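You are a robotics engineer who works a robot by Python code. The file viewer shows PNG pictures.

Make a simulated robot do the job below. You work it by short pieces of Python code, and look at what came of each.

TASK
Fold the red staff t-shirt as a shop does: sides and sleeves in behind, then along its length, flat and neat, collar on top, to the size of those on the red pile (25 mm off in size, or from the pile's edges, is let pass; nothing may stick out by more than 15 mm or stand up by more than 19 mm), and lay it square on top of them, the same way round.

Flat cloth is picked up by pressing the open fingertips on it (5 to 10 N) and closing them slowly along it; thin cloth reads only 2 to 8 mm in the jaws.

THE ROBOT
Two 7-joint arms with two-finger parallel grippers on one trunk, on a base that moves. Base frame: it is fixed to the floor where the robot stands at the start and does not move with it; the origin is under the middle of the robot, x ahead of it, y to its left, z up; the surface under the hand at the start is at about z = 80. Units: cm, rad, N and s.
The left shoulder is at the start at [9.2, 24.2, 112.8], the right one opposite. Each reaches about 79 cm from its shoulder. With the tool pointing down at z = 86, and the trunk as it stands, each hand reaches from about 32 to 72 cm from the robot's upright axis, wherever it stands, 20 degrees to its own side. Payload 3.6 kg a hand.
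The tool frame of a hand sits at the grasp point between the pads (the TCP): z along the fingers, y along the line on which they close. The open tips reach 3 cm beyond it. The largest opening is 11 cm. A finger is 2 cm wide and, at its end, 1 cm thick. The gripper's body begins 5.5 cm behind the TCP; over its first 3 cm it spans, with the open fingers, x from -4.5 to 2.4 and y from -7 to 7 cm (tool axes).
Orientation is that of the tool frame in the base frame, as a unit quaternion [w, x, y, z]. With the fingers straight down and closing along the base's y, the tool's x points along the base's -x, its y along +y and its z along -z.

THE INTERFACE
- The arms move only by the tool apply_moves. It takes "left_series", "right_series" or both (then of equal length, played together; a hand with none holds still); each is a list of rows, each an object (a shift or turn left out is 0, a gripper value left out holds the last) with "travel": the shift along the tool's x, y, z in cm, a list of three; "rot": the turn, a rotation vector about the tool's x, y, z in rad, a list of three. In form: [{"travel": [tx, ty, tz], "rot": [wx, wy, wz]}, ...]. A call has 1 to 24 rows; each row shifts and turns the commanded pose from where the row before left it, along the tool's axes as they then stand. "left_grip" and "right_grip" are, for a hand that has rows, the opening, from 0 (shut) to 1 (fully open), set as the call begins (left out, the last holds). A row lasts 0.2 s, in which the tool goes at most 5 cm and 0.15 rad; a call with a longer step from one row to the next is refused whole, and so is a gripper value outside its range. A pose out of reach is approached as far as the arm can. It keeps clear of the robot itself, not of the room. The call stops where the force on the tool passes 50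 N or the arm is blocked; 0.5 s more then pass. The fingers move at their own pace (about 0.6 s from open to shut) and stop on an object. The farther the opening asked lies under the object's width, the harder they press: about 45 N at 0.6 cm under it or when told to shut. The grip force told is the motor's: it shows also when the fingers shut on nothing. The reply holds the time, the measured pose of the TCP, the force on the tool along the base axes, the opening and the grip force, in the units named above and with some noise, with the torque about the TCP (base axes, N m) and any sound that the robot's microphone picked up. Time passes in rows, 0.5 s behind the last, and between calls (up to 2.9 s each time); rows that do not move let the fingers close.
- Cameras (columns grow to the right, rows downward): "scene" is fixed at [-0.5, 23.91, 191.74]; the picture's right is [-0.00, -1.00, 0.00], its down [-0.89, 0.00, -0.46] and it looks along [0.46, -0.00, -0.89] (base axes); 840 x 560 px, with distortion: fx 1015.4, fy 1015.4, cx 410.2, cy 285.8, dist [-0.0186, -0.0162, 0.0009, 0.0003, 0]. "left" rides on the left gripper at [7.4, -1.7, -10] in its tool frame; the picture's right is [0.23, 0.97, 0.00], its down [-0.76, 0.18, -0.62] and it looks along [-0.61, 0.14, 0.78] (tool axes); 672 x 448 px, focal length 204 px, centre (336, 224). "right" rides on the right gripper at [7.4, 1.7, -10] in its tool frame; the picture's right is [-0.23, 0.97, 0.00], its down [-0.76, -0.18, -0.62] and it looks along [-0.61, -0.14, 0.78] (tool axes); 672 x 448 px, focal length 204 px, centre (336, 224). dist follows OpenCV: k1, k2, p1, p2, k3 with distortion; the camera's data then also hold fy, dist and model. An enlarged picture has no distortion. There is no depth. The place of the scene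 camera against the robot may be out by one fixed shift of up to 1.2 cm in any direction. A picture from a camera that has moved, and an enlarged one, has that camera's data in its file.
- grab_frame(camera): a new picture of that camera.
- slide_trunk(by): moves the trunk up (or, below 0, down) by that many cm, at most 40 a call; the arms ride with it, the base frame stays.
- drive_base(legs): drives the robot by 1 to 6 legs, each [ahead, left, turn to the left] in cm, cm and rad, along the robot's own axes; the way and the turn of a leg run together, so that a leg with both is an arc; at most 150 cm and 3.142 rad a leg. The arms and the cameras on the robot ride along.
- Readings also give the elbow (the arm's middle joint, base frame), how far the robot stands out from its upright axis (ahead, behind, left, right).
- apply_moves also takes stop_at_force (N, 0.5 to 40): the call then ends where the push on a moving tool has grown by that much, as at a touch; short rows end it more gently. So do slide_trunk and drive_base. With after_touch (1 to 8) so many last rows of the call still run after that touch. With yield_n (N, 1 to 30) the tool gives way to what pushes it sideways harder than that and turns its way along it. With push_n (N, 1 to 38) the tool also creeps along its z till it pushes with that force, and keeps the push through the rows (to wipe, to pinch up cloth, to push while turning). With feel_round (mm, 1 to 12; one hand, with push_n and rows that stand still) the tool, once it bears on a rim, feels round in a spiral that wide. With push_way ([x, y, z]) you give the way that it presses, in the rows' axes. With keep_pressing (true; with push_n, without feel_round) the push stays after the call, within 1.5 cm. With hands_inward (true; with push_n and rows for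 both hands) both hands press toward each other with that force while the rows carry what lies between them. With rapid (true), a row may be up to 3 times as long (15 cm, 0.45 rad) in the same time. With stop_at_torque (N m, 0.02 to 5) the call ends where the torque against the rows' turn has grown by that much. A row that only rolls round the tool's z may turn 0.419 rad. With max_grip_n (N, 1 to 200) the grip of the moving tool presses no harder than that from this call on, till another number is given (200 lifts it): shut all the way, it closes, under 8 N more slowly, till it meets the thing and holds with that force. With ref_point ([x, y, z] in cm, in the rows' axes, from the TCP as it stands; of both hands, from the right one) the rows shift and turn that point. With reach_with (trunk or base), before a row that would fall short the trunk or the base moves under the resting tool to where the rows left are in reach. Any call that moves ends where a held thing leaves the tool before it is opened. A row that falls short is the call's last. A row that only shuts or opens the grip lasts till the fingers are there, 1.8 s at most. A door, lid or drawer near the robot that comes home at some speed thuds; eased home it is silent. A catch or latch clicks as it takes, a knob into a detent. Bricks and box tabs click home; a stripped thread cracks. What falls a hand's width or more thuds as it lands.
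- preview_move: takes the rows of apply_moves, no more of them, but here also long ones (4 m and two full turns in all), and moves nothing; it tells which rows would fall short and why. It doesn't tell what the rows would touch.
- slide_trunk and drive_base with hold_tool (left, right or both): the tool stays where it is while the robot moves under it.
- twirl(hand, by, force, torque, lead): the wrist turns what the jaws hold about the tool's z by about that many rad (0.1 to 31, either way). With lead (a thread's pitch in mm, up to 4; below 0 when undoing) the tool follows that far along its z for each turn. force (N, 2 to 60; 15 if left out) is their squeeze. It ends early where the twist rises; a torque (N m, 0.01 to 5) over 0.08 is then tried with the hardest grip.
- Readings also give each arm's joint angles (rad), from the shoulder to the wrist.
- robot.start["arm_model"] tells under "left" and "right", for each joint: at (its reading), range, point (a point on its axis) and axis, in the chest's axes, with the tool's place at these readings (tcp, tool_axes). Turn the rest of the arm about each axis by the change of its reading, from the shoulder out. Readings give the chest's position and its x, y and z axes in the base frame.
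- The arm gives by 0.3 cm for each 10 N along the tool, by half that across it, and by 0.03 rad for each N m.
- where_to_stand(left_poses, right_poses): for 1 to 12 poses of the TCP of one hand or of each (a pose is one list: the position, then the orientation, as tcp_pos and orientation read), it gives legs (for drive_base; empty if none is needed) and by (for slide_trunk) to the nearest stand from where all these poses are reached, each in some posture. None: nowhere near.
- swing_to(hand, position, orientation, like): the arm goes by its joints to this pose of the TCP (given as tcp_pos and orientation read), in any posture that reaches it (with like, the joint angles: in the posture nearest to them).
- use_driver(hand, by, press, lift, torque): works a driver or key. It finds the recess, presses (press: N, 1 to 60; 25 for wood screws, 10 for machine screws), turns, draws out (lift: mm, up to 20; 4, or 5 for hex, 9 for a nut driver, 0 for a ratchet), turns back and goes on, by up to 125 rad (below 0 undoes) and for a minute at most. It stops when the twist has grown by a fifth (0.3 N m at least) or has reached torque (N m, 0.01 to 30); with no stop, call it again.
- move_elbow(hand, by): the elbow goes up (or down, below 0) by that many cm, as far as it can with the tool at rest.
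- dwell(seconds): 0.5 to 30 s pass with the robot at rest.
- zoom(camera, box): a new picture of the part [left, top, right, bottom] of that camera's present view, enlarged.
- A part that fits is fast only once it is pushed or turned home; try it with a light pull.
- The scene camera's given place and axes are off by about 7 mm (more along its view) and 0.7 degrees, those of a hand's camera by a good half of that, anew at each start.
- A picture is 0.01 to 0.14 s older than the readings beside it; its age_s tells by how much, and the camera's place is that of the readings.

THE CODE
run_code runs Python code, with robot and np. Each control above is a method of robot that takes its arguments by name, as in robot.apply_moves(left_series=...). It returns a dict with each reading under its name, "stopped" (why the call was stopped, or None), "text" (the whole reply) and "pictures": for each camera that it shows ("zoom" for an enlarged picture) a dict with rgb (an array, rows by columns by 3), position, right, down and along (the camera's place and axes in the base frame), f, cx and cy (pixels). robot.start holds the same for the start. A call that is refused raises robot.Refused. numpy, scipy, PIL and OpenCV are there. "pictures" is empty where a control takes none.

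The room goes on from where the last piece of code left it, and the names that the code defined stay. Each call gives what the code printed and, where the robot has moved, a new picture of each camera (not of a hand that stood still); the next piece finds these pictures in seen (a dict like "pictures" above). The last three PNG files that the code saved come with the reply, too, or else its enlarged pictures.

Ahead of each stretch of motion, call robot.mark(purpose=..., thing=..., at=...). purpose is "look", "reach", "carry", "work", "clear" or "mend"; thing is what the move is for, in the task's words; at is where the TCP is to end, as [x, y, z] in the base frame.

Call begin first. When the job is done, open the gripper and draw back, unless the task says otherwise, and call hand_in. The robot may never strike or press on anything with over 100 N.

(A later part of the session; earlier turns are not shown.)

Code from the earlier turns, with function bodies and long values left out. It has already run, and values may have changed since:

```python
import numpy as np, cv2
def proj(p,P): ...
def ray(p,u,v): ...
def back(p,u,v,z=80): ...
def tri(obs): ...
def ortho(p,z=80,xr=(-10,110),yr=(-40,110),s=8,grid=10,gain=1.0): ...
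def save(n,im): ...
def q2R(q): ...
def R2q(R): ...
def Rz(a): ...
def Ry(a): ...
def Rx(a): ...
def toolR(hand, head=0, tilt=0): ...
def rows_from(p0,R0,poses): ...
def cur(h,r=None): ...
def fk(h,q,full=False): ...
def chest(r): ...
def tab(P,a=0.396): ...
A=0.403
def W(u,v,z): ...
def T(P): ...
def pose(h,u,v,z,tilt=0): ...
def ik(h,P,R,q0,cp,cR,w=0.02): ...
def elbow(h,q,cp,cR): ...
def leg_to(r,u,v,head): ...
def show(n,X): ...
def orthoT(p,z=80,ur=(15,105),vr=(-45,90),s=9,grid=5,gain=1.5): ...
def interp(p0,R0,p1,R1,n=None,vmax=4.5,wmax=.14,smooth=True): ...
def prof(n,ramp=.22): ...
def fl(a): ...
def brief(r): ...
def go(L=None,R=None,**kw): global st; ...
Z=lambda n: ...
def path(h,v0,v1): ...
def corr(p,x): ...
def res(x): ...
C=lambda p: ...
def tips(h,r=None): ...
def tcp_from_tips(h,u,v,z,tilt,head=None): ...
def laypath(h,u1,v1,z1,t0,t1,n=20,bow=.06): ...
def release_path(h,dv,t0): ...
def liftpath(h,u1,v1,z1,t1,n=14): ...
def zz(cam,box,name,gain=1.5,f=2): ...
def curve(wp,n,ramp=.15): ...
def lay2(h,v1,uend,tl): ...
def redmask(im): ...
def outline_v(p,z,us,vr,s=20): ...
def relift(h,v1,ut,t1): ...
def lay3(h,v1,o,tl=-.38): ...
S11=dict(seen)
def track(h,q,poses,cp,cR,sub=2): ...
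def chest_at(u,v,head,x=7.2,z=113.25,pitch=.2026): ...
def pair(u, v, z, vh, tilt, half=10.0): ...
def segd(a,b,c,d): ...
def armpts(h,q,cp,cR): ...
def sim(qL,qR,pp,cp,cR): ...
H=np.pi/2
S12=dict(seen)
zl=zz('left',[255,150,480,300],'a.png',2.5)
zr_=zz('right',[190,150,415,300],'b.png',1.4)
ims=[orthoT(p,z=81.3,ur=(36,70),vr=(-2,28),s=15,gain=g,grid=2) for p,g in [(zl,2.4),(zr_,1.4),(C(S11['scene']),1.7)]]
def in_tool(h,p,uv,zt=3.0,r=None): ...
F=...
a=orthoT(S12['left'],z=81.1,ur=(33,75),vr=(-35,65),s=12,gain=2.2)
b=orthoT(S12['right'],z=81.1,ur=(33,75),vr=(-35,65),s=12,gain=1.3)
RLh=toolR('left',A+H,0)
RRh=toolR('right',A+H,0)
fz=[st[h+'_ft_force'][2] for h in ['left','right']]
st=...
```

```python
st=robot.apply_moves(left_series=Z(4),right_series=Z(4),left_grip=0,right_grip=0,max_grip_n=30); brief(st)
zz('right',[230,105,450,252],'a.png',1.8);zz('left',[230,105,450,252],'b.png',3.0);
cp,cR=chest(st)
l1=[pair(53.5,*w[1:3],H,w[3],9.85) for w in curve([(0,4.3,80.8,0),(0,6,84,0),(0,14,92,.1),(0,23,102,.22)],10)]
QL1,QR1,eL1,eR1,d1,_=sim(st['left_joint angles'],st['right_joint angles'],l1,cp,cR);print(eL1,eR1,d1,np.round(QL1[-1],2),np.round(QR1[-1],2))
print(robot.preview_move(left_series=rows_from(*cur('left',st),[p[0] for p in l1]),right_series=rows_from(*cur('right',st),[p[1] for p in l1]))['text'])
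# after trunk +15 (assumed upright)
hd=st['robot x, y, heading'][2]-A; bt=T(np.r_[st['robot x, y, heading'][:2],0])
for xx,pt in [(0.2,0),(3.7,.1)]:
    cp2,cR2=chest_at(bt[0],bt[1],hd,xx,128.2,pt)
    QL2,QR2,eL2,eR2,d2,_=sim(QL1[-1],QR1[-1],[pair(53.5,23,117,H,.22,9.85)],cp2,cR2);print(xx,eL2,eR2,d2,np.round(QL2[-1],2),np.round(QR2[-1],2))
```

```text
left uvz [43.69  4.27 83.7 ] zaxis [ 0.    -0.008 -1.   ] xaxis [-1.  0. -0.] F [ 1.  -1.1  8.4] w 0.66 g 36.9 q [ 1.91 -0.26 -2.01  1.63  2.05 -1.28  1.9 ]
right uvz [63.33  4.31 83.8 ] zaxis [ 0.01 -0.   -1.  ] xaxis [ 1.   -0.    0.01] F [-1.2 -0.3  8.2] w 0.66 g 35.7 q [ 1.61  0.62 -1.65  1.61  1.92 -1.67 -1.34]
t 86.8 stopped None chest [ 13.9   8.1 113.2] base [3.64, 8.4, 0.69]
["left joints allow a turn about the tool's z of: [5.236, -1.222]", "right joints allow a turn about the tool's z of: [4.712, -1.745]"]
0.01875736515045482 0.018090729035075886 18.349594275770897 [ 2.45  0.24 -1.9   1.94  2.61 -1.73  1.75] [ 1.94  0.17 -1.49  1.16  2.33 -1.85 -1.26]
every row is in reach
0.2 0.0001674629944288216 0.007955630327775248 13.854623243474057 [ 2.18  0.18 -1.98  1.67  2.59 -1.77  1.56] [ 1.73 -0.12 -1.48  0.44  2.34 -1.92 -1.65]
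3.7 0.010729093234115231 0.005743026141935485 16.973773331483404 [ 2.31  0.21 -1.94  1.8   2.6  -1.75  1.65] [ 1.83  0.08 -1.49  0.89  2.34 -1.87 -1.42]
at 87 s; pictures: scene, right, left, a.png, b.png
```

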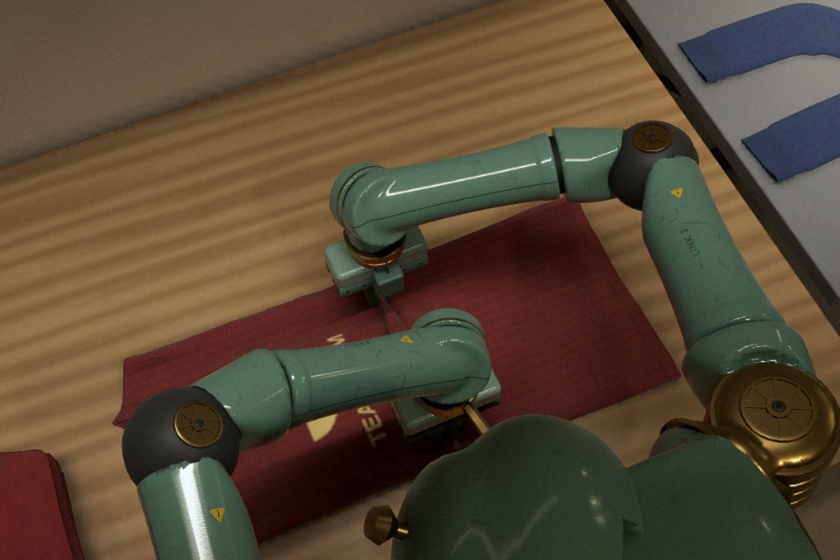

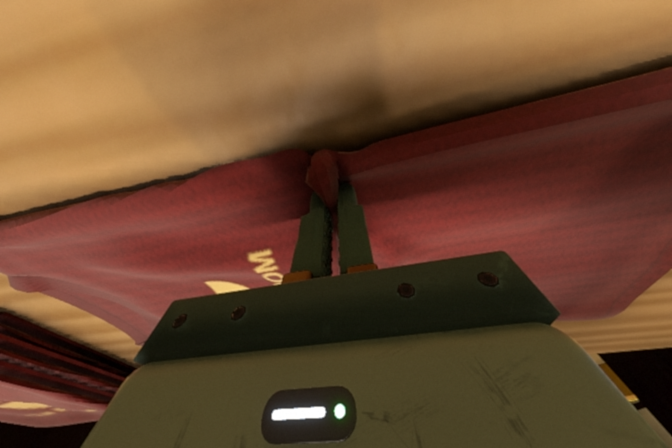

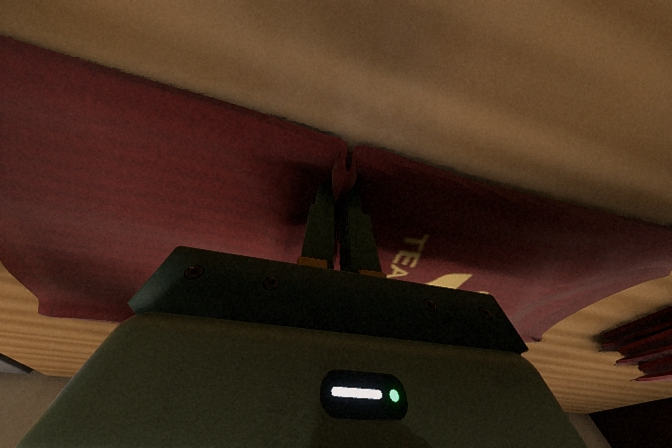

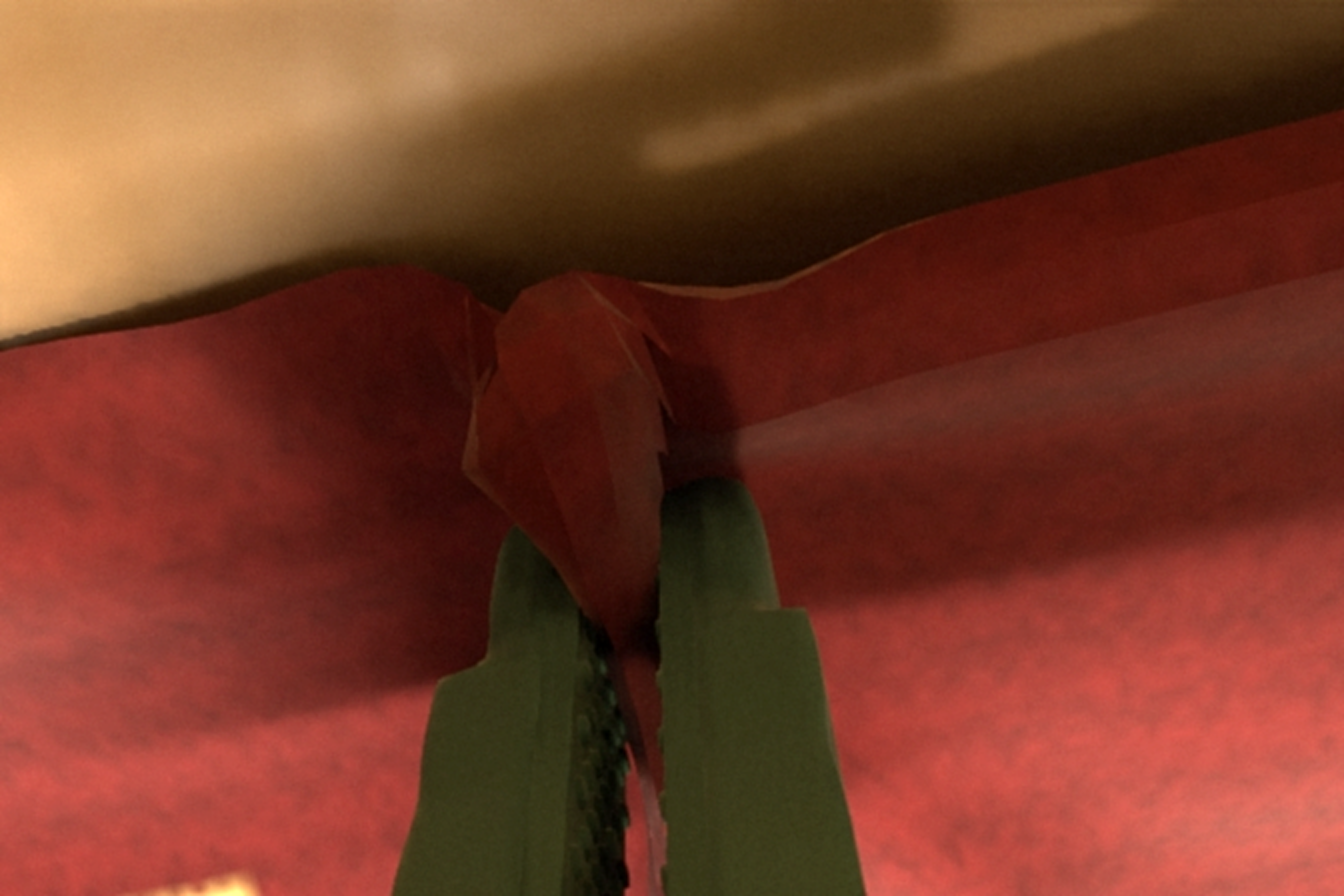

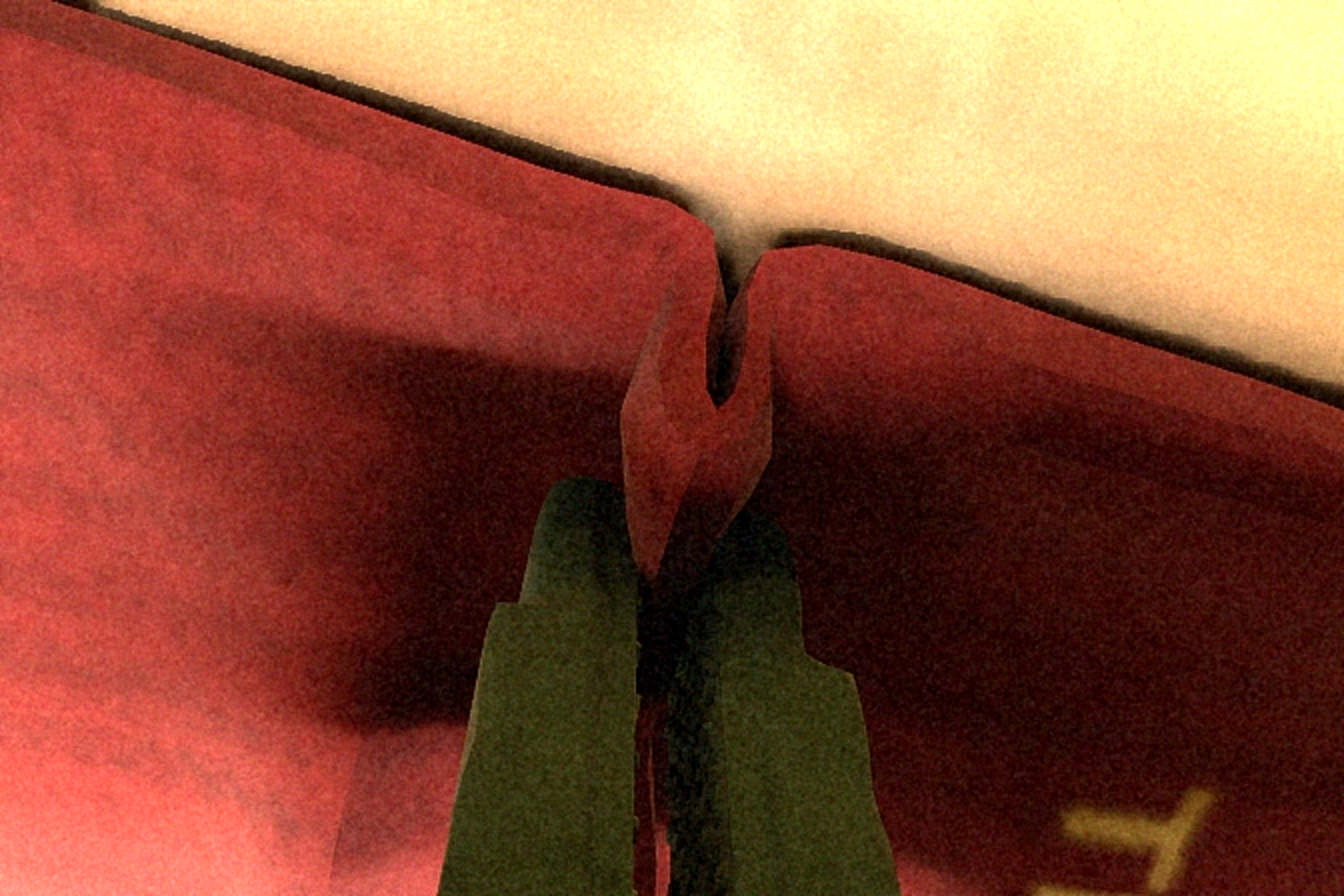

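```python
l1=[pair(53.5,*w[1:3],H,w[3],9.87) for w in curve([(0,4.3,80.8,0),(0,6,84,0),(0,14,92,.12),(0,22.5,102,.25)],13)]
robot.mark(purpose='work',thing='red staff t-shirt (fold along its length)',at=fl(l1[-1][0][0]+[0,0,15]))
go([p[0] for p in l1],[p[1] for p in l1])
```

```text
left uvz [ 43.64  21.77 104.65] zaxis [-0.     0.251 -0.968] xaxis [-1.    -0.005 -0.001] F [ 0.5  0.1 -0.5] w 0.66 g 35.9 q [ 2.47  0.19 -1.92  1.93  2.62 -1.73  1.77]
right uvz [ 63.43  21.79 104.51] zaxis [-0.     0.247 -0.969] xaxis [ 1.     0.001 -0.   ] F [-0.5 -0.2 -0.3] w 0.66 g 35.5 q [ 1.92  0.21 -1.45  1.22  2.29 -1.83 -1.25]
t 89.9 stopped None chest [ 14.    8.2 113.2] base [3.64, 8.4, 0.69]
["left joints allow a turn about the tool's z of: [5.411, -1.745]", "right joints allow a turn about the tool's z of: [4.712, -2.269]"]
at 90 s; pictures: scene, right, left
```

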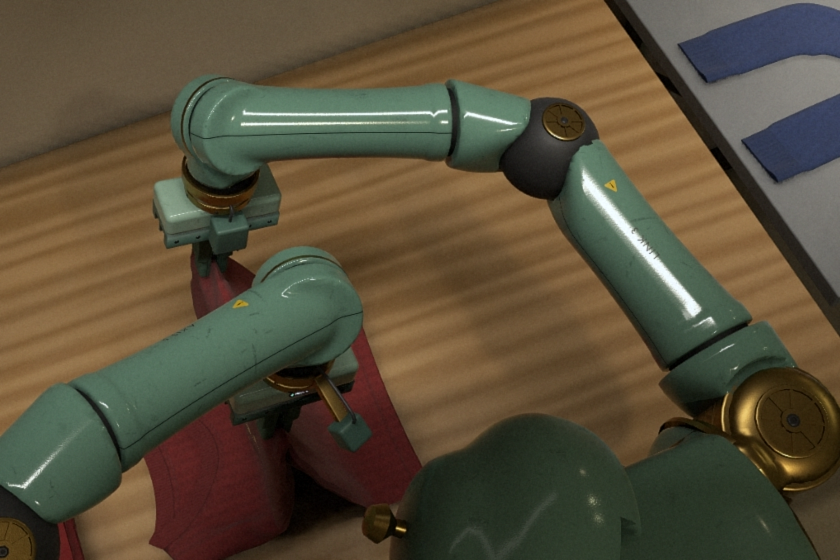

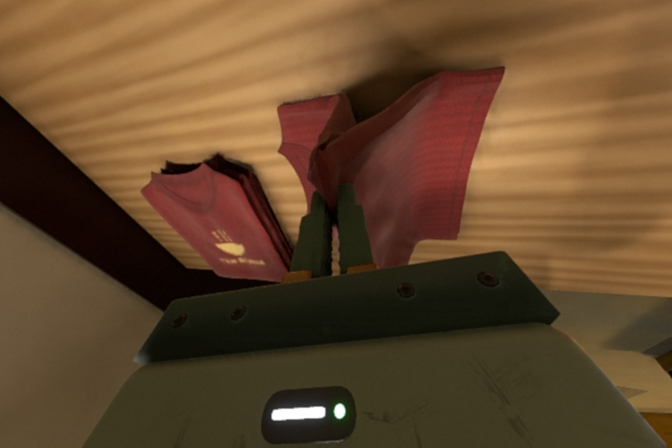

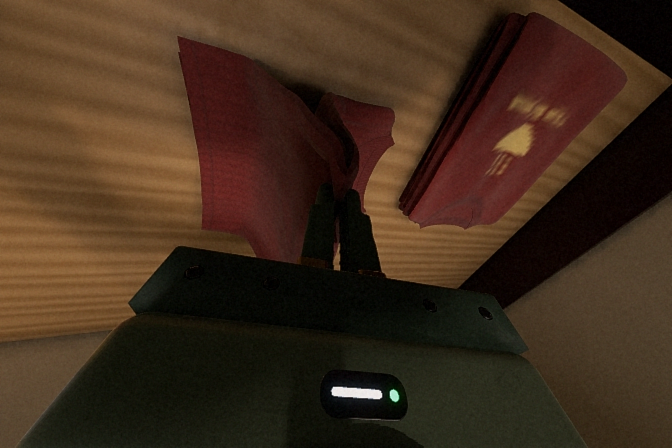

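```python
S13=dict(seen)
X,e=tri([(S13['left'],178,37),(S13['right'],457,239)]);show('hem near',X);print(e)
X,e=tri([(S13['left'],203,232),(S13['right'],504,67)]);show('hem far',X);print(e)
zl=zz('left',[150,20,450,260],'a.png',2.6);zr_=zz('right',[250,50,530,260],'b.png',1.6)
a=orthoT(S13['left'],z=81.1,ur=(22,75),vr=(-10,80),s=10,gain=2.2);b=orthoT(S13['right'],z=81.1,ur=(22,75),vr=(-10,80),s=10,gain=1.3)
save('c.png',np.vstack([a,b]))
```

```text
hem near [38.19  8.42 80.49]
[array([1.1, 0.3]), array([0.6, 0.1])]
hem far [65.96  7.11 81.61]
[array([ 0.9, -0.1]), array([ 1.6, -0.3])]
at 91 s; pictures: a.png, b.png, c.png
```

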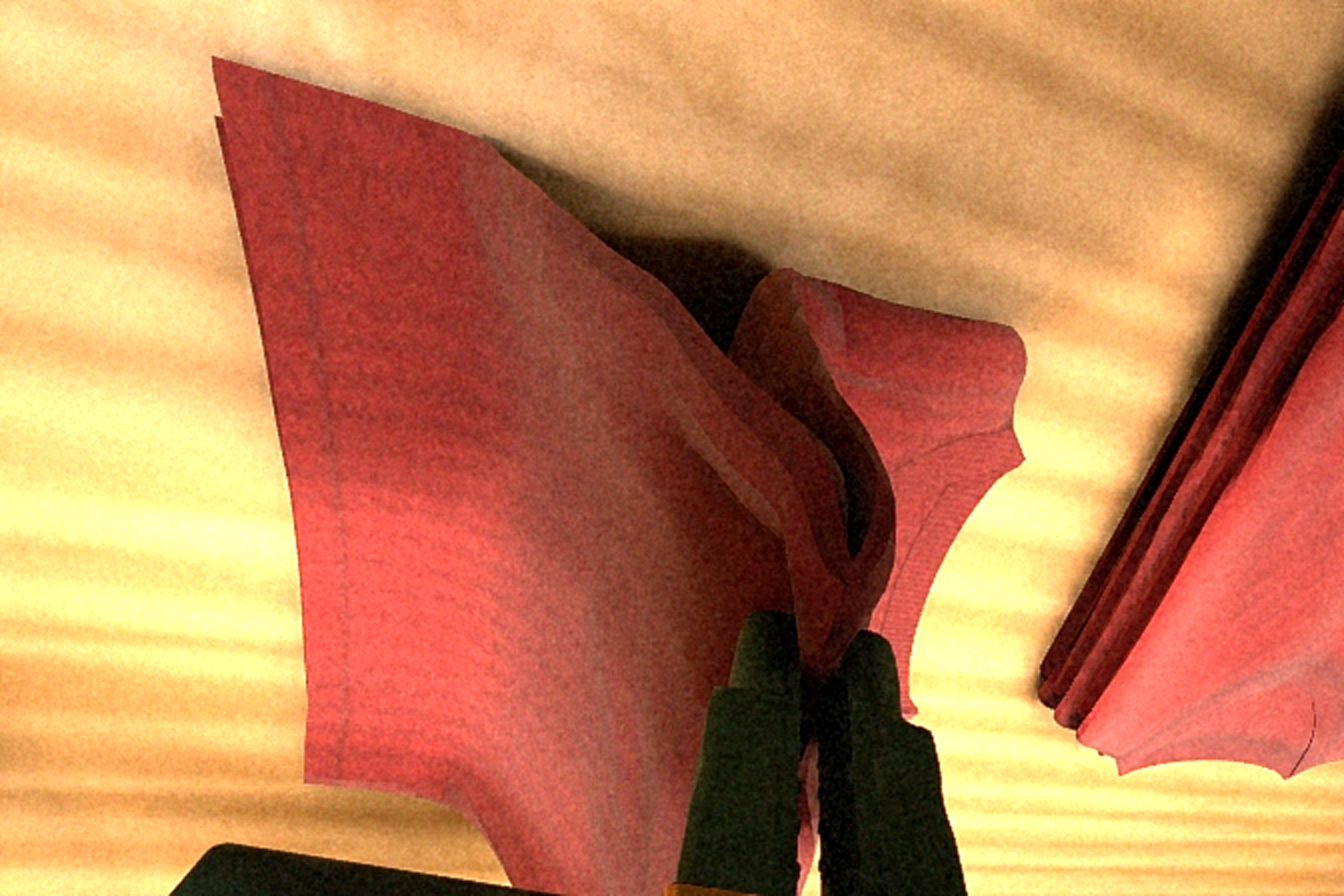

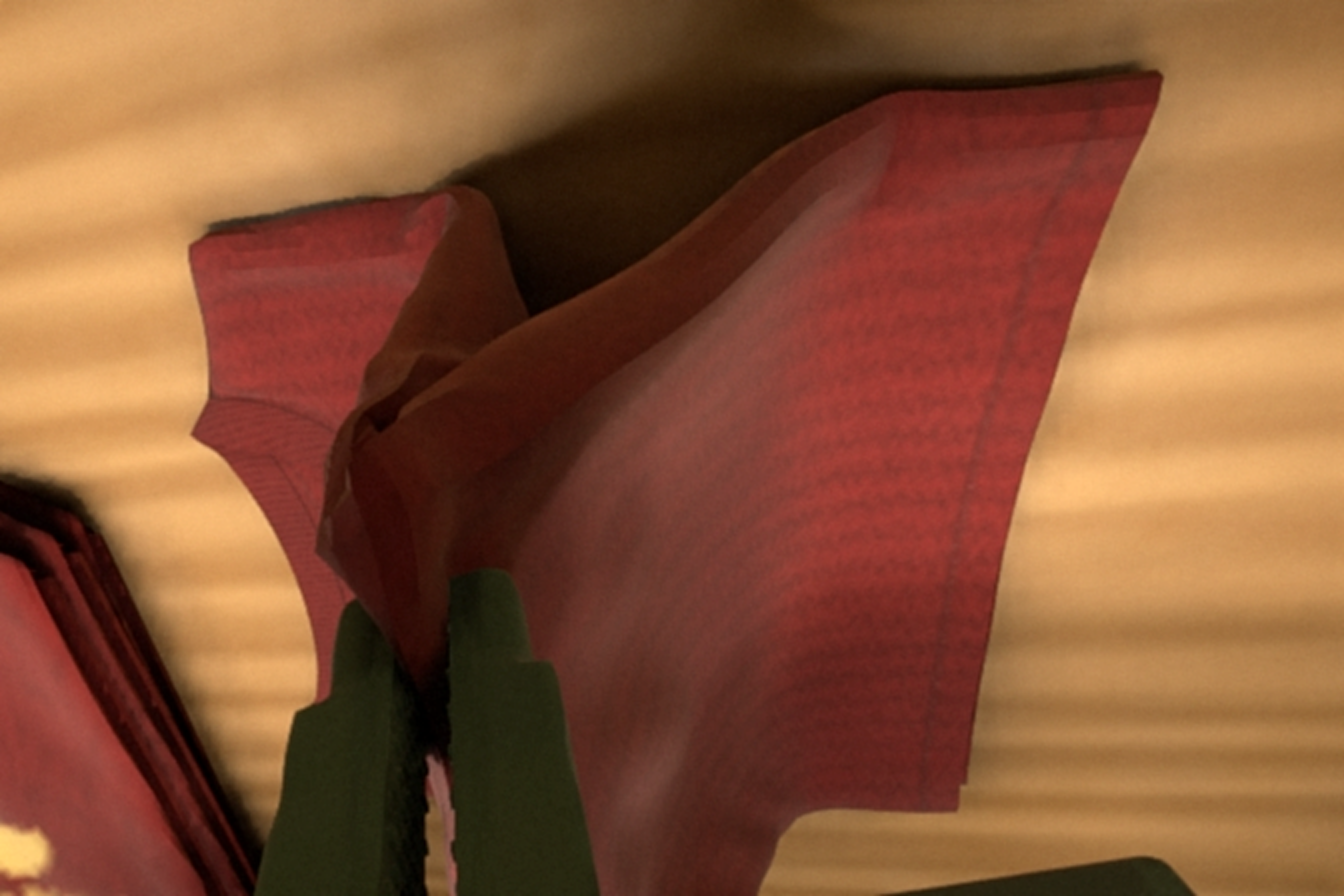

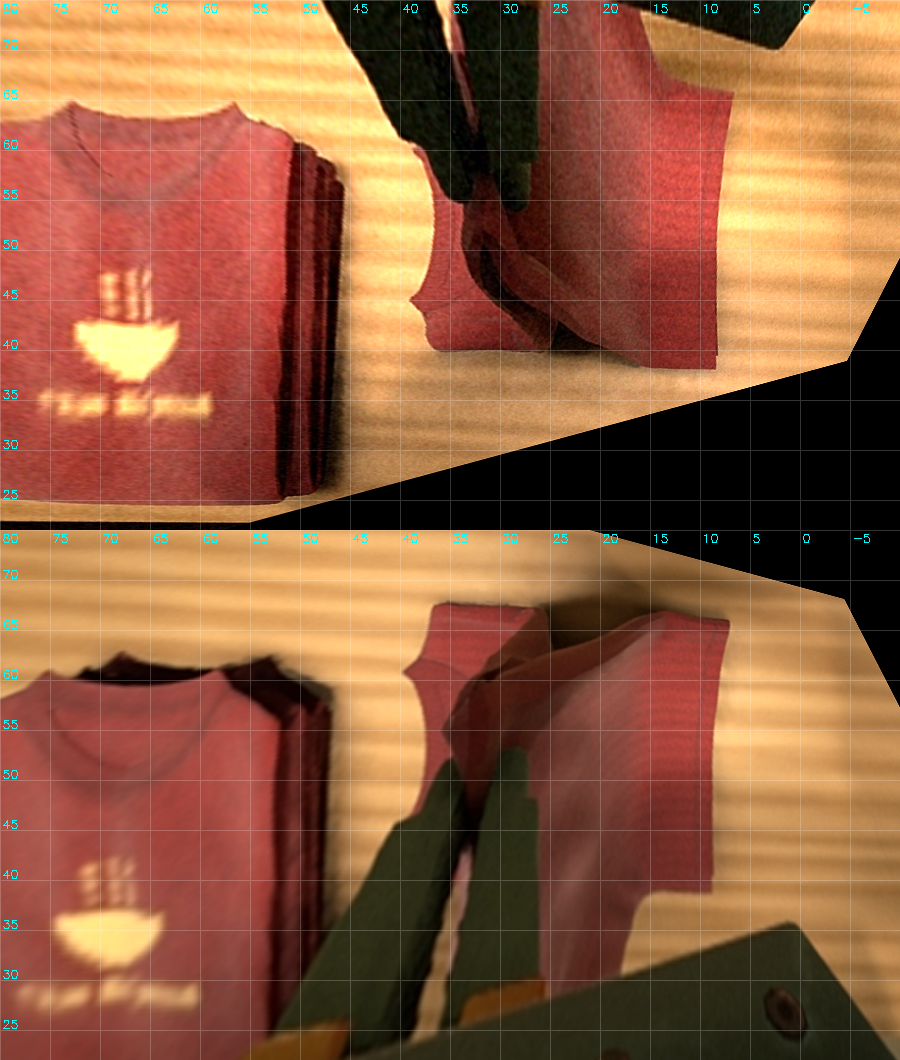

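```python
st=robot.slide_trunk(by=15);brief(st);print(st['chest axes'],st['trunk travel left (down, up)'],st['stands out'])
```

```text
left uvz [ 43.69  21.66 119.55] zaxis [ 0.001  0.255 -0.967] xaxis [-1.    -0.001 -0.002] F [ 0.2  0.  -0.6] w 0.66 g 36.6 q [ 2.38  0.13 -2.06  1.78  2.63 -1.65  1.57]
right uvz [ 63.5   21.76 119.42] zaxis [-0.     0.245 -0.969] xaxis [ 1.    -0.001 -0.001] F [-0.5  0.  -0.3] w 0.66 g 35.6 q [ 1.64  0.04 -1.12  0.89  2.1  -2.09 -1.33]
t 93.1 stopped None chest [  9.7   6.9 128.1] base [3.64, 8.4, 0.69]
[[0.7709, 0.6323, -0.0771], [-0.6342, 0.7732, 0.0], [0.0596, 0.0489, 0.997]] [-39.5, 36.8] [67.0, 33.0, 32.0, 31.0]
at 93 s; pictures: scene, right, left
```

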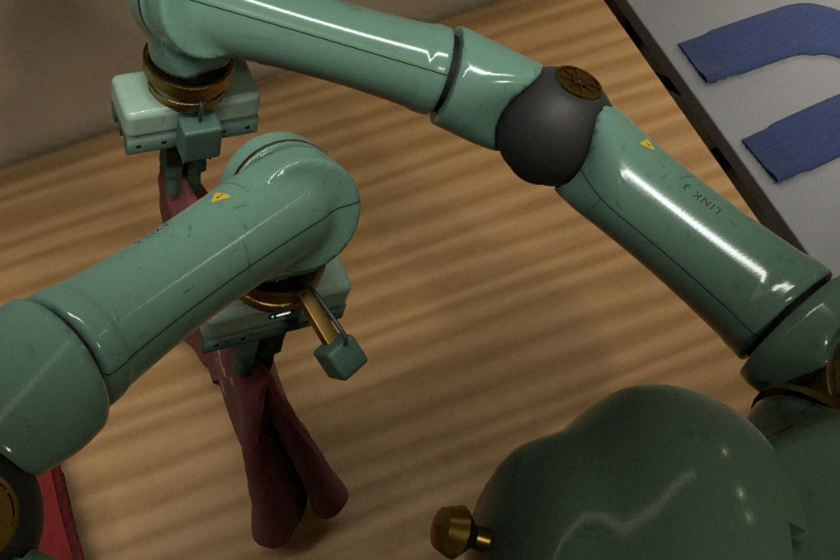

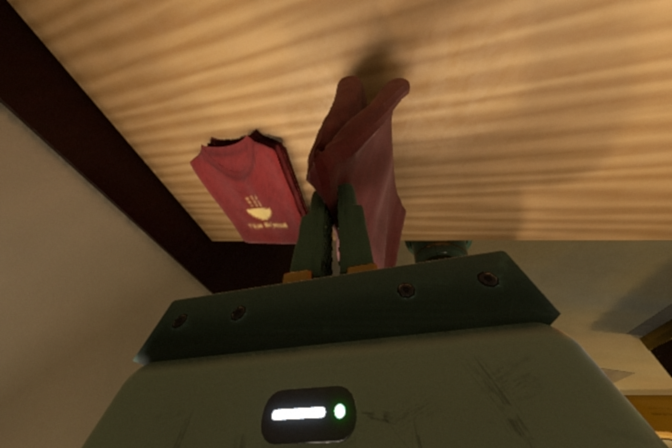

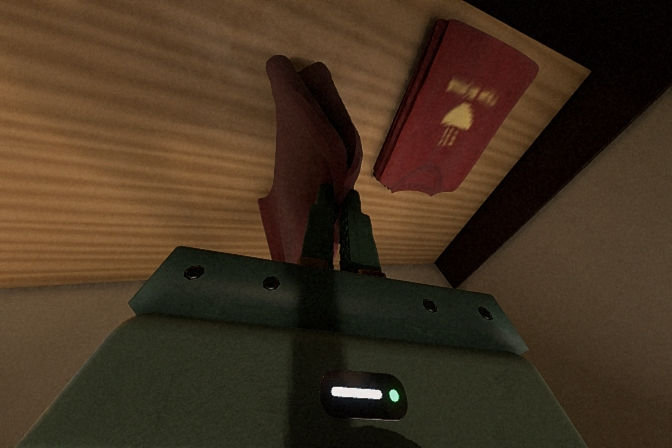

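```python
S14=dict(seen)
zl=zz('left',[230,35,560,255],'a.png',2.8);zr_=zz('right',[175,60,445,270],'b.png',1.6);zs_=zz('scene',[170,350,470,560],'c.png',2.2,1.3)
cp0,cR0=chest(st); hd0=st['robot x, y, heading'][2]-A; bt0=T(np.r_[st['robot x, y, heading'][:2],0]); print(bt0,hd0)
CX=float((cp0-np.r_[st['robot x, y, heading'][:2],cp0[2]])@cR0[:,0]);print(CX)
def at_stand(ub,vb,hd): return chest_at(ub,vb,hd,CX,128.1,.077)
VP=59.9
def layfinal(ut,n=16):
    wp=[(ut,VP,121.5,0,.75),(ut-4.5,VP,118,0,.72),(49,VP,104.5,0,.6),(36,VP,93,0,.55),(28.8,VP,88,0,.55)]
    return [pair(*w,9.87) for w in curve(wp,n)]
def chestclear(h,q,cp,cR):
    a=armpts(h,q,cp,cR); l=(a-cp)@cR
    return min(np.hypot(p[0],max(abs(p[1])-8,0)) for p in [l[5],l[7],(l[5]+l[7])/2,(l[3]+l[5])/2])
for ub,vb,hd in [(0,38,.1),(-2,40,.1),(-4,42,.1),(-2,42,0),(-2,44,0),(0,40,0),(0,36,.2),(-3,46,-.1)]:
    cp,cR=at_stand(ub,vb,hd)
    for ut in [67]:
        lf=layfinal(ut)
        # arm pose before the drive = first lay pose taken back to the present stand
        M=cR0@cR.T; pre=[(M@(p-cp)+cp0,M@R) for p,R in lf[0]]
        mid=T((pre[0][0]+pre[1][0])/2+3*pre[0][1][:,2])
        tr=[pair(*w,9.87) for w in curve([(53.5,22.5,116.7,H,.25),(mid[0],mid[1],mid[2],hd0-hd,.75)],12)]
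        QL,QR,e1,e2,d,_=sim(st['left_joint angles'],st['right_joint angles'],tr,cp0,cR0)
        QL2,QR2,e3,e4,d2,vm=sim(QL[-1],QR[-1],lf,cp,cR)
        print((ub,vb,hd),'pre',np.round(mid,1),np.round([e1,e2,d,e3,e4,d2,vm,chestclear('left',QL2[-1],cp,cR),chestclear('right',QR2[-1],cp,cR)],1),'q4 top',np.round([QL2[0][3],QR2[0][3]],2),'end',np.round(QL2[-1],2),np.round(QR2[-1],2))
```

```text
[6.64270455 6.29952985 0.        ] 0.2869999999999999
3.0954469999999996
(0, 38, 0.1) pre [ 68.   39.7 121. ] [ 0.   0.  17.1  0.   0.  19.7 92.7 28.9 17.1] q4 top [1.37 0.82] end [ 1.17  1.31 -2.08  2.42  0.38 -1.19  0.34] [ 1.19 -0.22 -2.    1.77  1.37 -2.14  1.41]
(-2, 40, 0.1) pre [ 70.3  38.1 121. ] [ 0.   0.  17.1  0.   0.  19.7 93.8 28.6 18.7] q4 top [1.26 0.78] end [ 1.19  1.21 -2.05  2.39  0.47 -1.27  0.39] [ 1.17 -0.12 -1.96  1.82  1.32 -2.14  1.35]
(-4, 42, 0.1) pre [ 72.6  36.5 121. ] [ 0.   0.  17.1  0.   0.  19.7 94.5 28.5 20.5] q4 top [1.13 0.72] end [ 1.22  1.1  -2.04  2.35  0.55 -1.33  0.43] [ 1.15 -0.02 -1.92  1.86  1.26 -2.13  1.28]
(-2, 42, 0) pre [ 67.4  42.4 121. ] [ 0.   0.  17.1  0.   0.  19.7 94.7 26.6 17.8] q4 top [1.41 0.63] end [ 1.2   1.23 -2.15  2.45  0.41 -1.38  0.57] [ 1.17 -0.13 -1.97  1.84  1.27 -2.1   1.26]
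(-2, 44, 0) pre [ 67.9  40.4 121. ] [ 0.   0.  17.1  0.   0.  19.7 95.6 25.2 17.8] q4 top [1.42 0.77] end [ 1.2   1.14 -2.16  2.46  0.46 -1.48  0.65] [ 1.16 -0.07 -1.97  1.91  1.25 -2.13  1.28]
(0, 40, 0) pre [ 64.9  43.7 121. ] [ 0.   0.  17.1  0.   0.  19.7 93.9 26.9 15.9] q4 top [1.51 0.7 ] end [ 1.19  1.33 -2.2   2.48  0.3  -1.31  0.53] [ 1.19 -0.23 -2.01  1.79  1.32 -2.11  1.34]
(0, 36, 0.2) pre [ 70.9  35.4 121. ] [ 0.   0.  17.1  0.   0.  19.7 91.  31.  18.4] q4 top [1.19 0.92] end [ 1.16  1.27 -1.98  2.34  0.47 -1.1   0.16] [ 1.2  -0.21 -1.98  1.74  1.42 -2.16  1.49]
(-3, 46, -0.1) pre [ 65.8  44.9 121. ] [ 0.   0.  17.1  0.   0.  19.7 95.8 24.1 18.3] q4 top [1.5  0.41] end [ 1.21  1.14 -2.23  2.49  0.46 -1.58  0.82] [ 1.22 -0.09 -2.01  1.9   1.2  -1.99  1.16]
at 94 s; pictures: a.png, b.png, c.png
```

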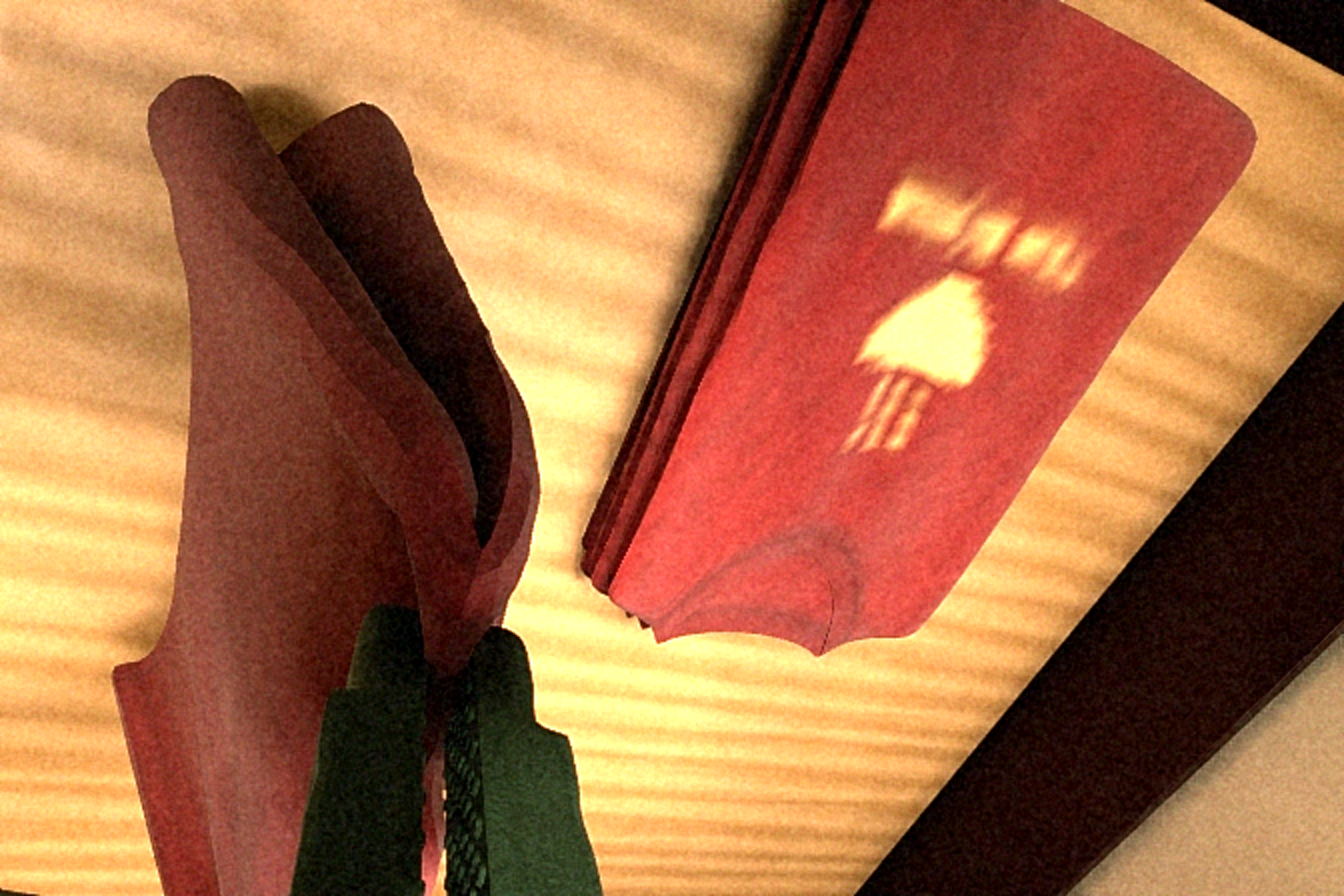

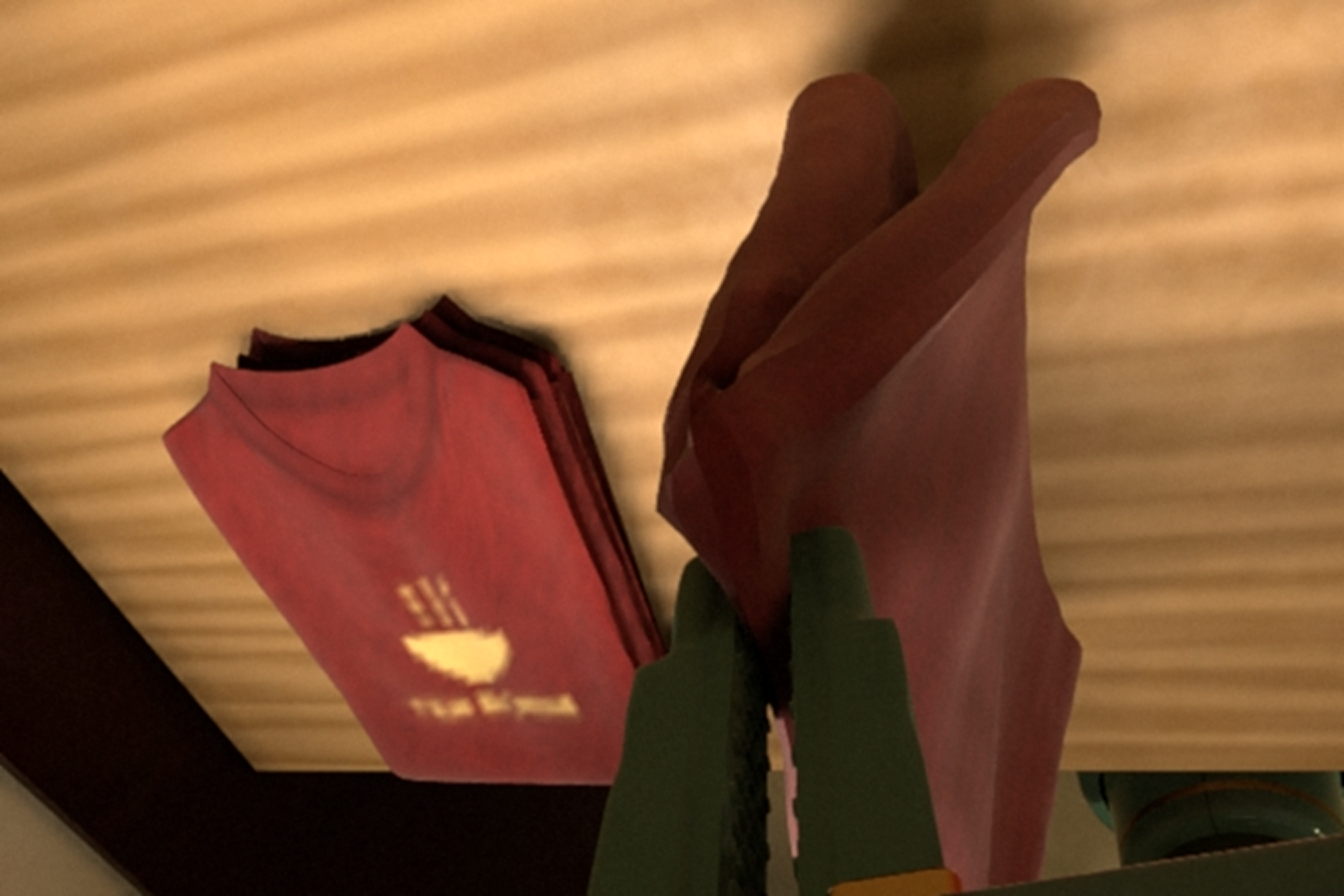

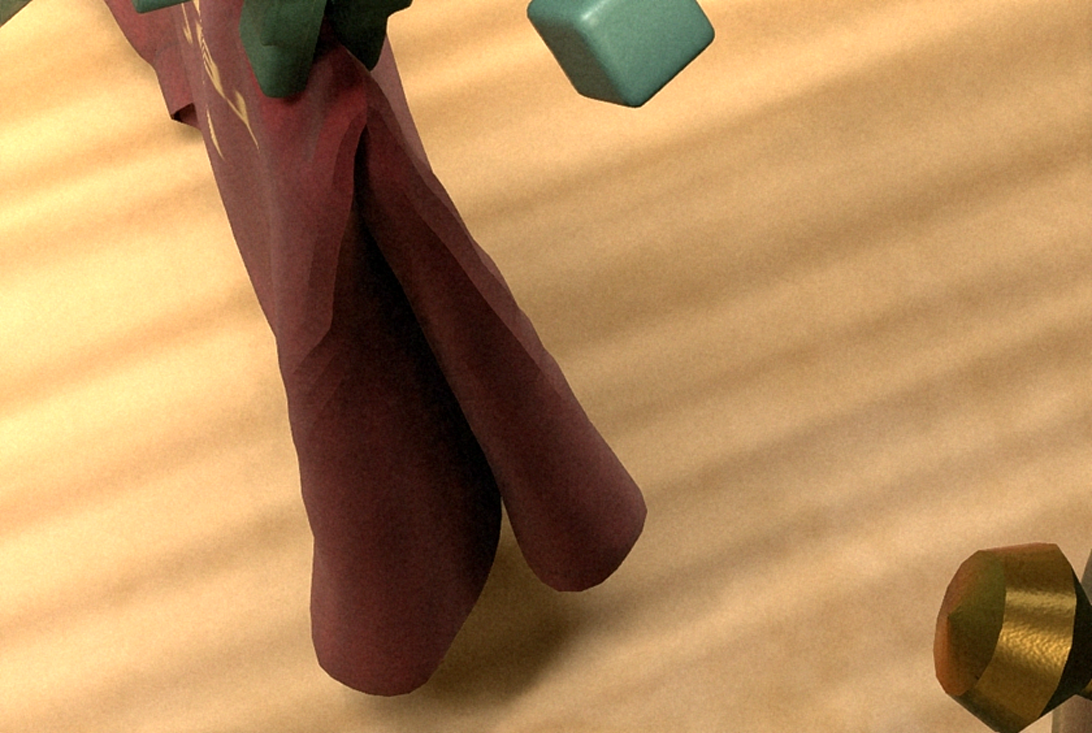

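```python
def layfinal(ut,n=18,vp=59.9,ue=29.0):
    wp=[(ut,vp,122.5,0,.7),(ut-.7,vp,118,0,.7),(ut-2.5,vp,114.5,0,.7),(58,vp,110.5,0,.66),(47,vp,101.3,0,.6),(36.5,vp,92.3,0,.55),(ue,vp,88.2,0,.55)]
    return [pair(*w,9.87) for w in curve(wp,n)]
for ub,vb,hd in [(0,34,.2),(-2,34,.2),(0,32,.3),(-2,34,.3),(0,30,.35),(2,30,.3),(2,28,.4),(2,26,.5),(0,36,.35),(0,34,.45)]:
    cp,cR=at_stand(ub,vb,hd)
    lf=layfinal(69)
    M=cR0@cR.T; pre=[(M@(p-cp)+cp0,M@R) for p,R in lf[0]]
    mid=T((pre[0][0]+pre[1][0])/2+3*pre[0][1][:,2])
    tr=[pair(*w,9.87) for w in curve([(53.5,22.5,116.7,H,.25),(mid[0],mid[1],mid[2],hd0-hd,.7)],12)]
    QL,QR,e1,e2,d,_=sim(st['left_joint angles'],st['right_joint angles'],tr,cp0,cR0)
    QL2,QR2,e3,e4,d2,vm=sim(QL[-1],QR[-1],lf,cp,cR)
    print((ub,vb,hd),'pre',np.round(mid,1),np.round([e1,e2,d,e3,e4,d2,vm,chestclear('left',QL2[-1],cp,cR),chestclear('right',QR2[-1],cp,cR)],1),'q4 min',np.round([QL2[:,3].min(),QR2[:,3].min()],2),'end',np.round(QL2[-1],2),np.round(QR2[-1],2),np.round(T(elbow('left',QL2[-1],cp,cR))),np.round(T(elbow('right',QR2[-1],cp,cR))))
```

```text
(0, 34, 0.2) pre [ 73.3  37.6 121.8] [ 0.   0.1 17.1  0.   0.1 19.7 89.4 32.8 19.3] q4 min [0.88 0.24] end [ 1.14  1.33 -1.93  2.32  0.49 -1.02  0.06] [ 1.25 -0.28 -2.01  1.66  1.44 -2.07  1.45] [  3.  89. 122.] [ 34.  28. 116.]
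(-2, 34, 0.2) pre [ 75.3  37.8 121.8] [ 0.   1.2 17.1  0.   1.2 19.7 89.2 33.9 21.1] q4 min [0.65 0.21] end [ 1.17  1.28 -1.91  2.27  0.55 -1.01  0.03] [ 1.39 -0.31 -2.09  1.64  1.46 -1.88  1.4 ] [  2.  89. 122.] [ 32.  28. 119.]
(0, 32, 0.3) pre [ 76.1  32.8 121.8] [ 0.   0.  17.1  0.   0.  19.7 87.1 34.9 20.9] q4 min [0.49 0.55] end [ 1.15  1.25 -1.85  2.23  0.61 -0.95 -0.13] [ 1.2  -0.23 -1.95  1.64  1.46 -2.16  1.49] [ -1.  87. 121.] [ 34.  28. 114.]
(-2, 34, 0.3) pre [ 78.1  30.8 121.8] [ 0.7  0.  17.1 22.5  0.  19.2 73.7 50.2 21.9] q4 min [0.11 0.51] end [ 1.1   0.34 -1.48  0.14  2.66 -1.66 -1.98] [ 1.19 -0.14 -1.92  1.71  1.42 -2.17  1.47] [ 18.  74. 112.] [ 34.  27. 114.]
(0, 30, 0.35) pre [ 77.5  31.3 121.8] [ 0.8  0.  17.1  0.8  0.  19.2 85.  36.9 22.3] q4 min [0.25 0.51] end [ 1.16  1.23 -1.81  2.16  0.69 -0.89 -0.27] [ 1.2  -0.24 -1.92  1.59  1.47 -2.16  1.49] [ -3.  85. 121.] [ 34.  28. 114.]
(2, 30, 0.3) pre [ 74.2  34.9 121.8] [ 0.   0.  17.1  0.   0.  19.7 85.4 35.7 20.3] q4 min [0.72 0.55] end [ 1.12  1.34 -1.84  2.24  0.58 -0.87 -0.19] [ 1.21 -0.33 -1.97  1.56  1.49 -2.14  1.51] [ -1.  85. 122.] [ 35.  28. 115.]
(2, 28, 0.4) pre [ 77.   30.  121.8] [ 0.7  0.  17.2 20.6  0.  18.4 71.7 51.3 22.2] q4 min [0.13 0.7 ] end [ 1.07  0.44 -1.39  0.13  2.74 -1.7  -2.22] [ 1.21 -0.3  -1.95  1.53  1.52 -2.15  1.55] [ 16.  72. 112.] [ 35.  29. 115.]
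(2, 26, 0.5) pre [ 79.4  24.8 121.8] [ 3.3  0.  17.2 18.2  0.  17.3 68.6 50.7 24.3] q4 min [0.05 0.81] end [ 1.13  0.31 -1.16  0.05  2.39 -1.67 -2.22] [ 1.22 -0.26 -1.92  1.51  1.55 -2.16  1.59] [ 15.  69. 114.] [ 36.  29. 115.]
(0, 36, 0.35) pre [ 77.1  25.3 121.8] [ 0.   0.  17.2  0.   0.  19.7 90.2 31.9 19.7] q4 min [0.37 0.99] end [ 1.18  1.09 -1.89  2.25  0.63 -1.1   0.  ] [ 1.23 -0.1  -1.98  1.84  1.5  -2.23  1.66] [  1.  90. 120.] [ 37.  30. 114.]
(0, 34, 0.45) pre [ 79.   20.2 121.8] [ 2.3  0.  17.2 21.3  0.  18.4 71.6 48.3 21.2] q4 min [0.03 1.08] end [ 1.14  0.14 -1.21  0.03  2.27 -1.67 -1.97] [ 1.24 -0.08 -1.97  1.82  1.55 -2.24  1.72] [ 18.  72. 114.] [ 38.  31. 115.]
at 94 s; pictures: none, as the robot has not moved
```

```python
ub,vb,hd=1.3,32,.28
cp,cR=at_stand(ub,vb,hd)
lf=layfinal(68.5); top=pair(68.5,59.9,123,0,.7,9.87)
M=cR0@cR.T; pre=[(M@(p-cp)+cp0,M@R) for p,R in top]
mid=T((pre[0][0]+pre[1][0])/2+3*pre[0][1][:,2]);print(mid)
a=(tips('left')+tips('right'))/2
tr=[pair(*w,9.87) for w in curve([(a[0],a[1],a[2],H,.25),(a[0]*.6+mid[0]*.4,a[1]*.6+mid[1]*.4,121,H*.6,.43),(mid[0],mid[1],mid[2],hd0-hd,.7)],22,.25)]
QL,QR,e1,e2,d,_=sim(st['left_joint angles'],st['right_joint angles'],tr,cp0,cR0)
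QL2,QR2,e3,e4,d2,vm=sim(QL[-1],QR[-1],lf,cp,cR);print(np.round([e1,e2,d,e3,e4,d2,vm],1),np.round([QL2[:,3].min(),QR2[:,3].min()],2))
t=robot.preview_move(left_series=rows_from(*cur('left',st),[p[0] for p in tr]),right_series=rows_from(*cur('right',st),[p[1] for p in tr]))['text'];print(t)
if t.startswith('every') and max(e3,e4)<.2:
    robot.mark(purpose='carry',thing='red staff t-shirt (to the red pile)',at=fl(lf[-1][0][0]))
    go([p[0] for p in tr],[p[1] for p in tr])
    lg=leg_to(st,ub,vb,A+hd);print(lg)
    st=robot.drive_base(legs=[lg]);brief(st);print(np.round(T(st['left_elbow']),1),st['stands out'])
```

```text
[ 73.82043876  34.19536554 123.00777483]
[ 0.   0.  16.9  0.   0.  19.7 87.3] [0.82 0.68]
every row is in reach
left uvz [ 71.81  44.07 125.24] zaxis [ 0.643  0.009 -0.766] xaxis [-0.012  1.     0.002] F [ 0.1 -0.1 -1.1] w 0.62 g 35.6 q [ 1.81  0.33 -1.44  0.79  1.78 -1.32 -0.99]
right uvz [ 71.98  24.35 125.35] zaxis [ 0.642  0.001 -0.767] xaxis [ 0.003 -1.     0.   ] F [ 0.2  0.9 -0.8] w 0.62 g 35.1 q [ 1.81 -0.18 -1.36  0.63  1.45 -1.76  0.03]
t 99.1 stopped None chest [  9.6   6.9 128.1] base [3.64, 8.4, 0.69]
["left joints allow a turn about the tool's z of: [1.92, -4.014]", "right joints allow a turn about the tool's z of: [2.967, -2.967]"]
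[2.0594430230623453, 26.169068879515518, -0.006999999999999895]
left uvz [ 67.05  68.66 125.28] zaxis [ 0.642  0.004 -0.767] xaxis [-0.004  1.     0.002] F [ 0.4 -0.5 -1. ] w 0.62 g 35.0 q [ 1.81  0.33 -1.44  0.8   1.78 -1.32 -0.99]
right uvz [ 67.14  48.95 125.35] zaxis [ 0.64  -0.001 -0.768] xaxis [-0.002 -1.    -0.   ] F [ 0.3  0.6 -0.7] w 0.62 g 34.9 q [ 1.81 -0.18 -1.36  0.63  1.45 -1.76  0.03]
t 101.2 stopped None chest [  4.7  31.9 128.1] base [-10.69, 29.08, 0.679]
[ 26.7  71.2 133.3] [76.0, 33.0, 38.0, 30.0]
at 101 s; pictures: scene, right, left
```

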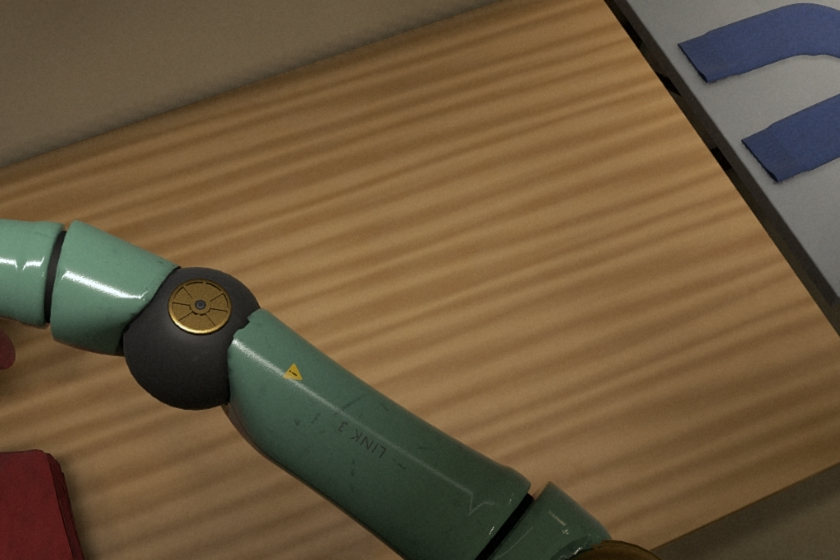

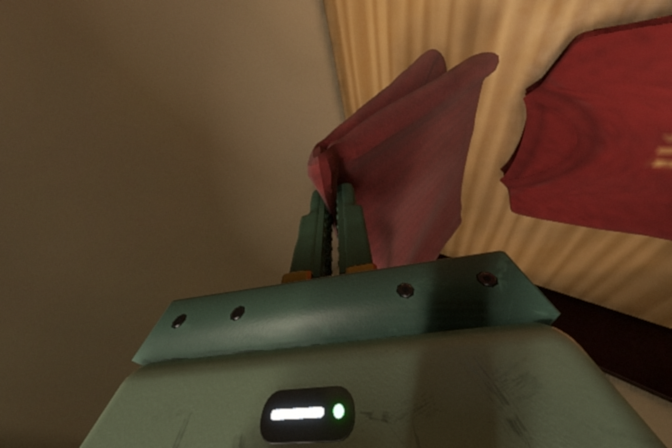

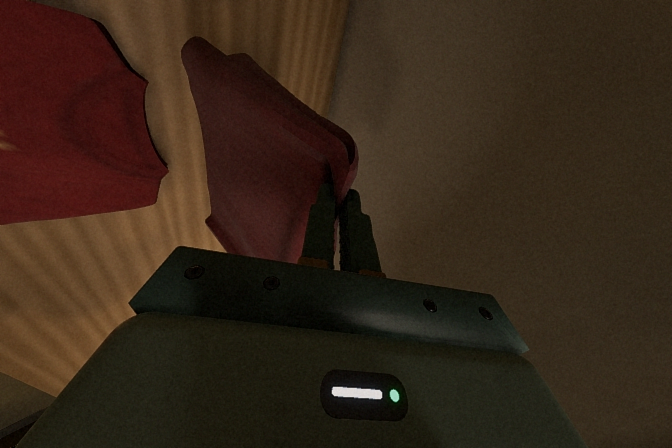

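```python
S15=dict(seen)
zl=zz('left',[0,0,372,250],'a.png',2.8);zr_=zz('right',[300,0,672,250],'b.png',1.6)
a=orthoT(zl,z=85.5,ur=(38,82),vr=(38,82),s=15,gain=2.5,grid=2);b=orthoT(zr_,z=85.5,ur=(38,82),vr=(38,82),s=15,gain=1.5,grid=2)
save('c.png',np.hstack([a,b]));print(np.round(T(zl['position']),1),np.round(T(zr_['position']),1),tips('left'),tips('right'))
```

```text
[ 59.1  76.1 132. ] [ 59.2  41.7 131.9] [ 68.97317759  68.66797513 122.98039459] [ 69.05773948  48.94880004 123.04598817]
at 105 s; pictures: a.png, b.png, c.png
```

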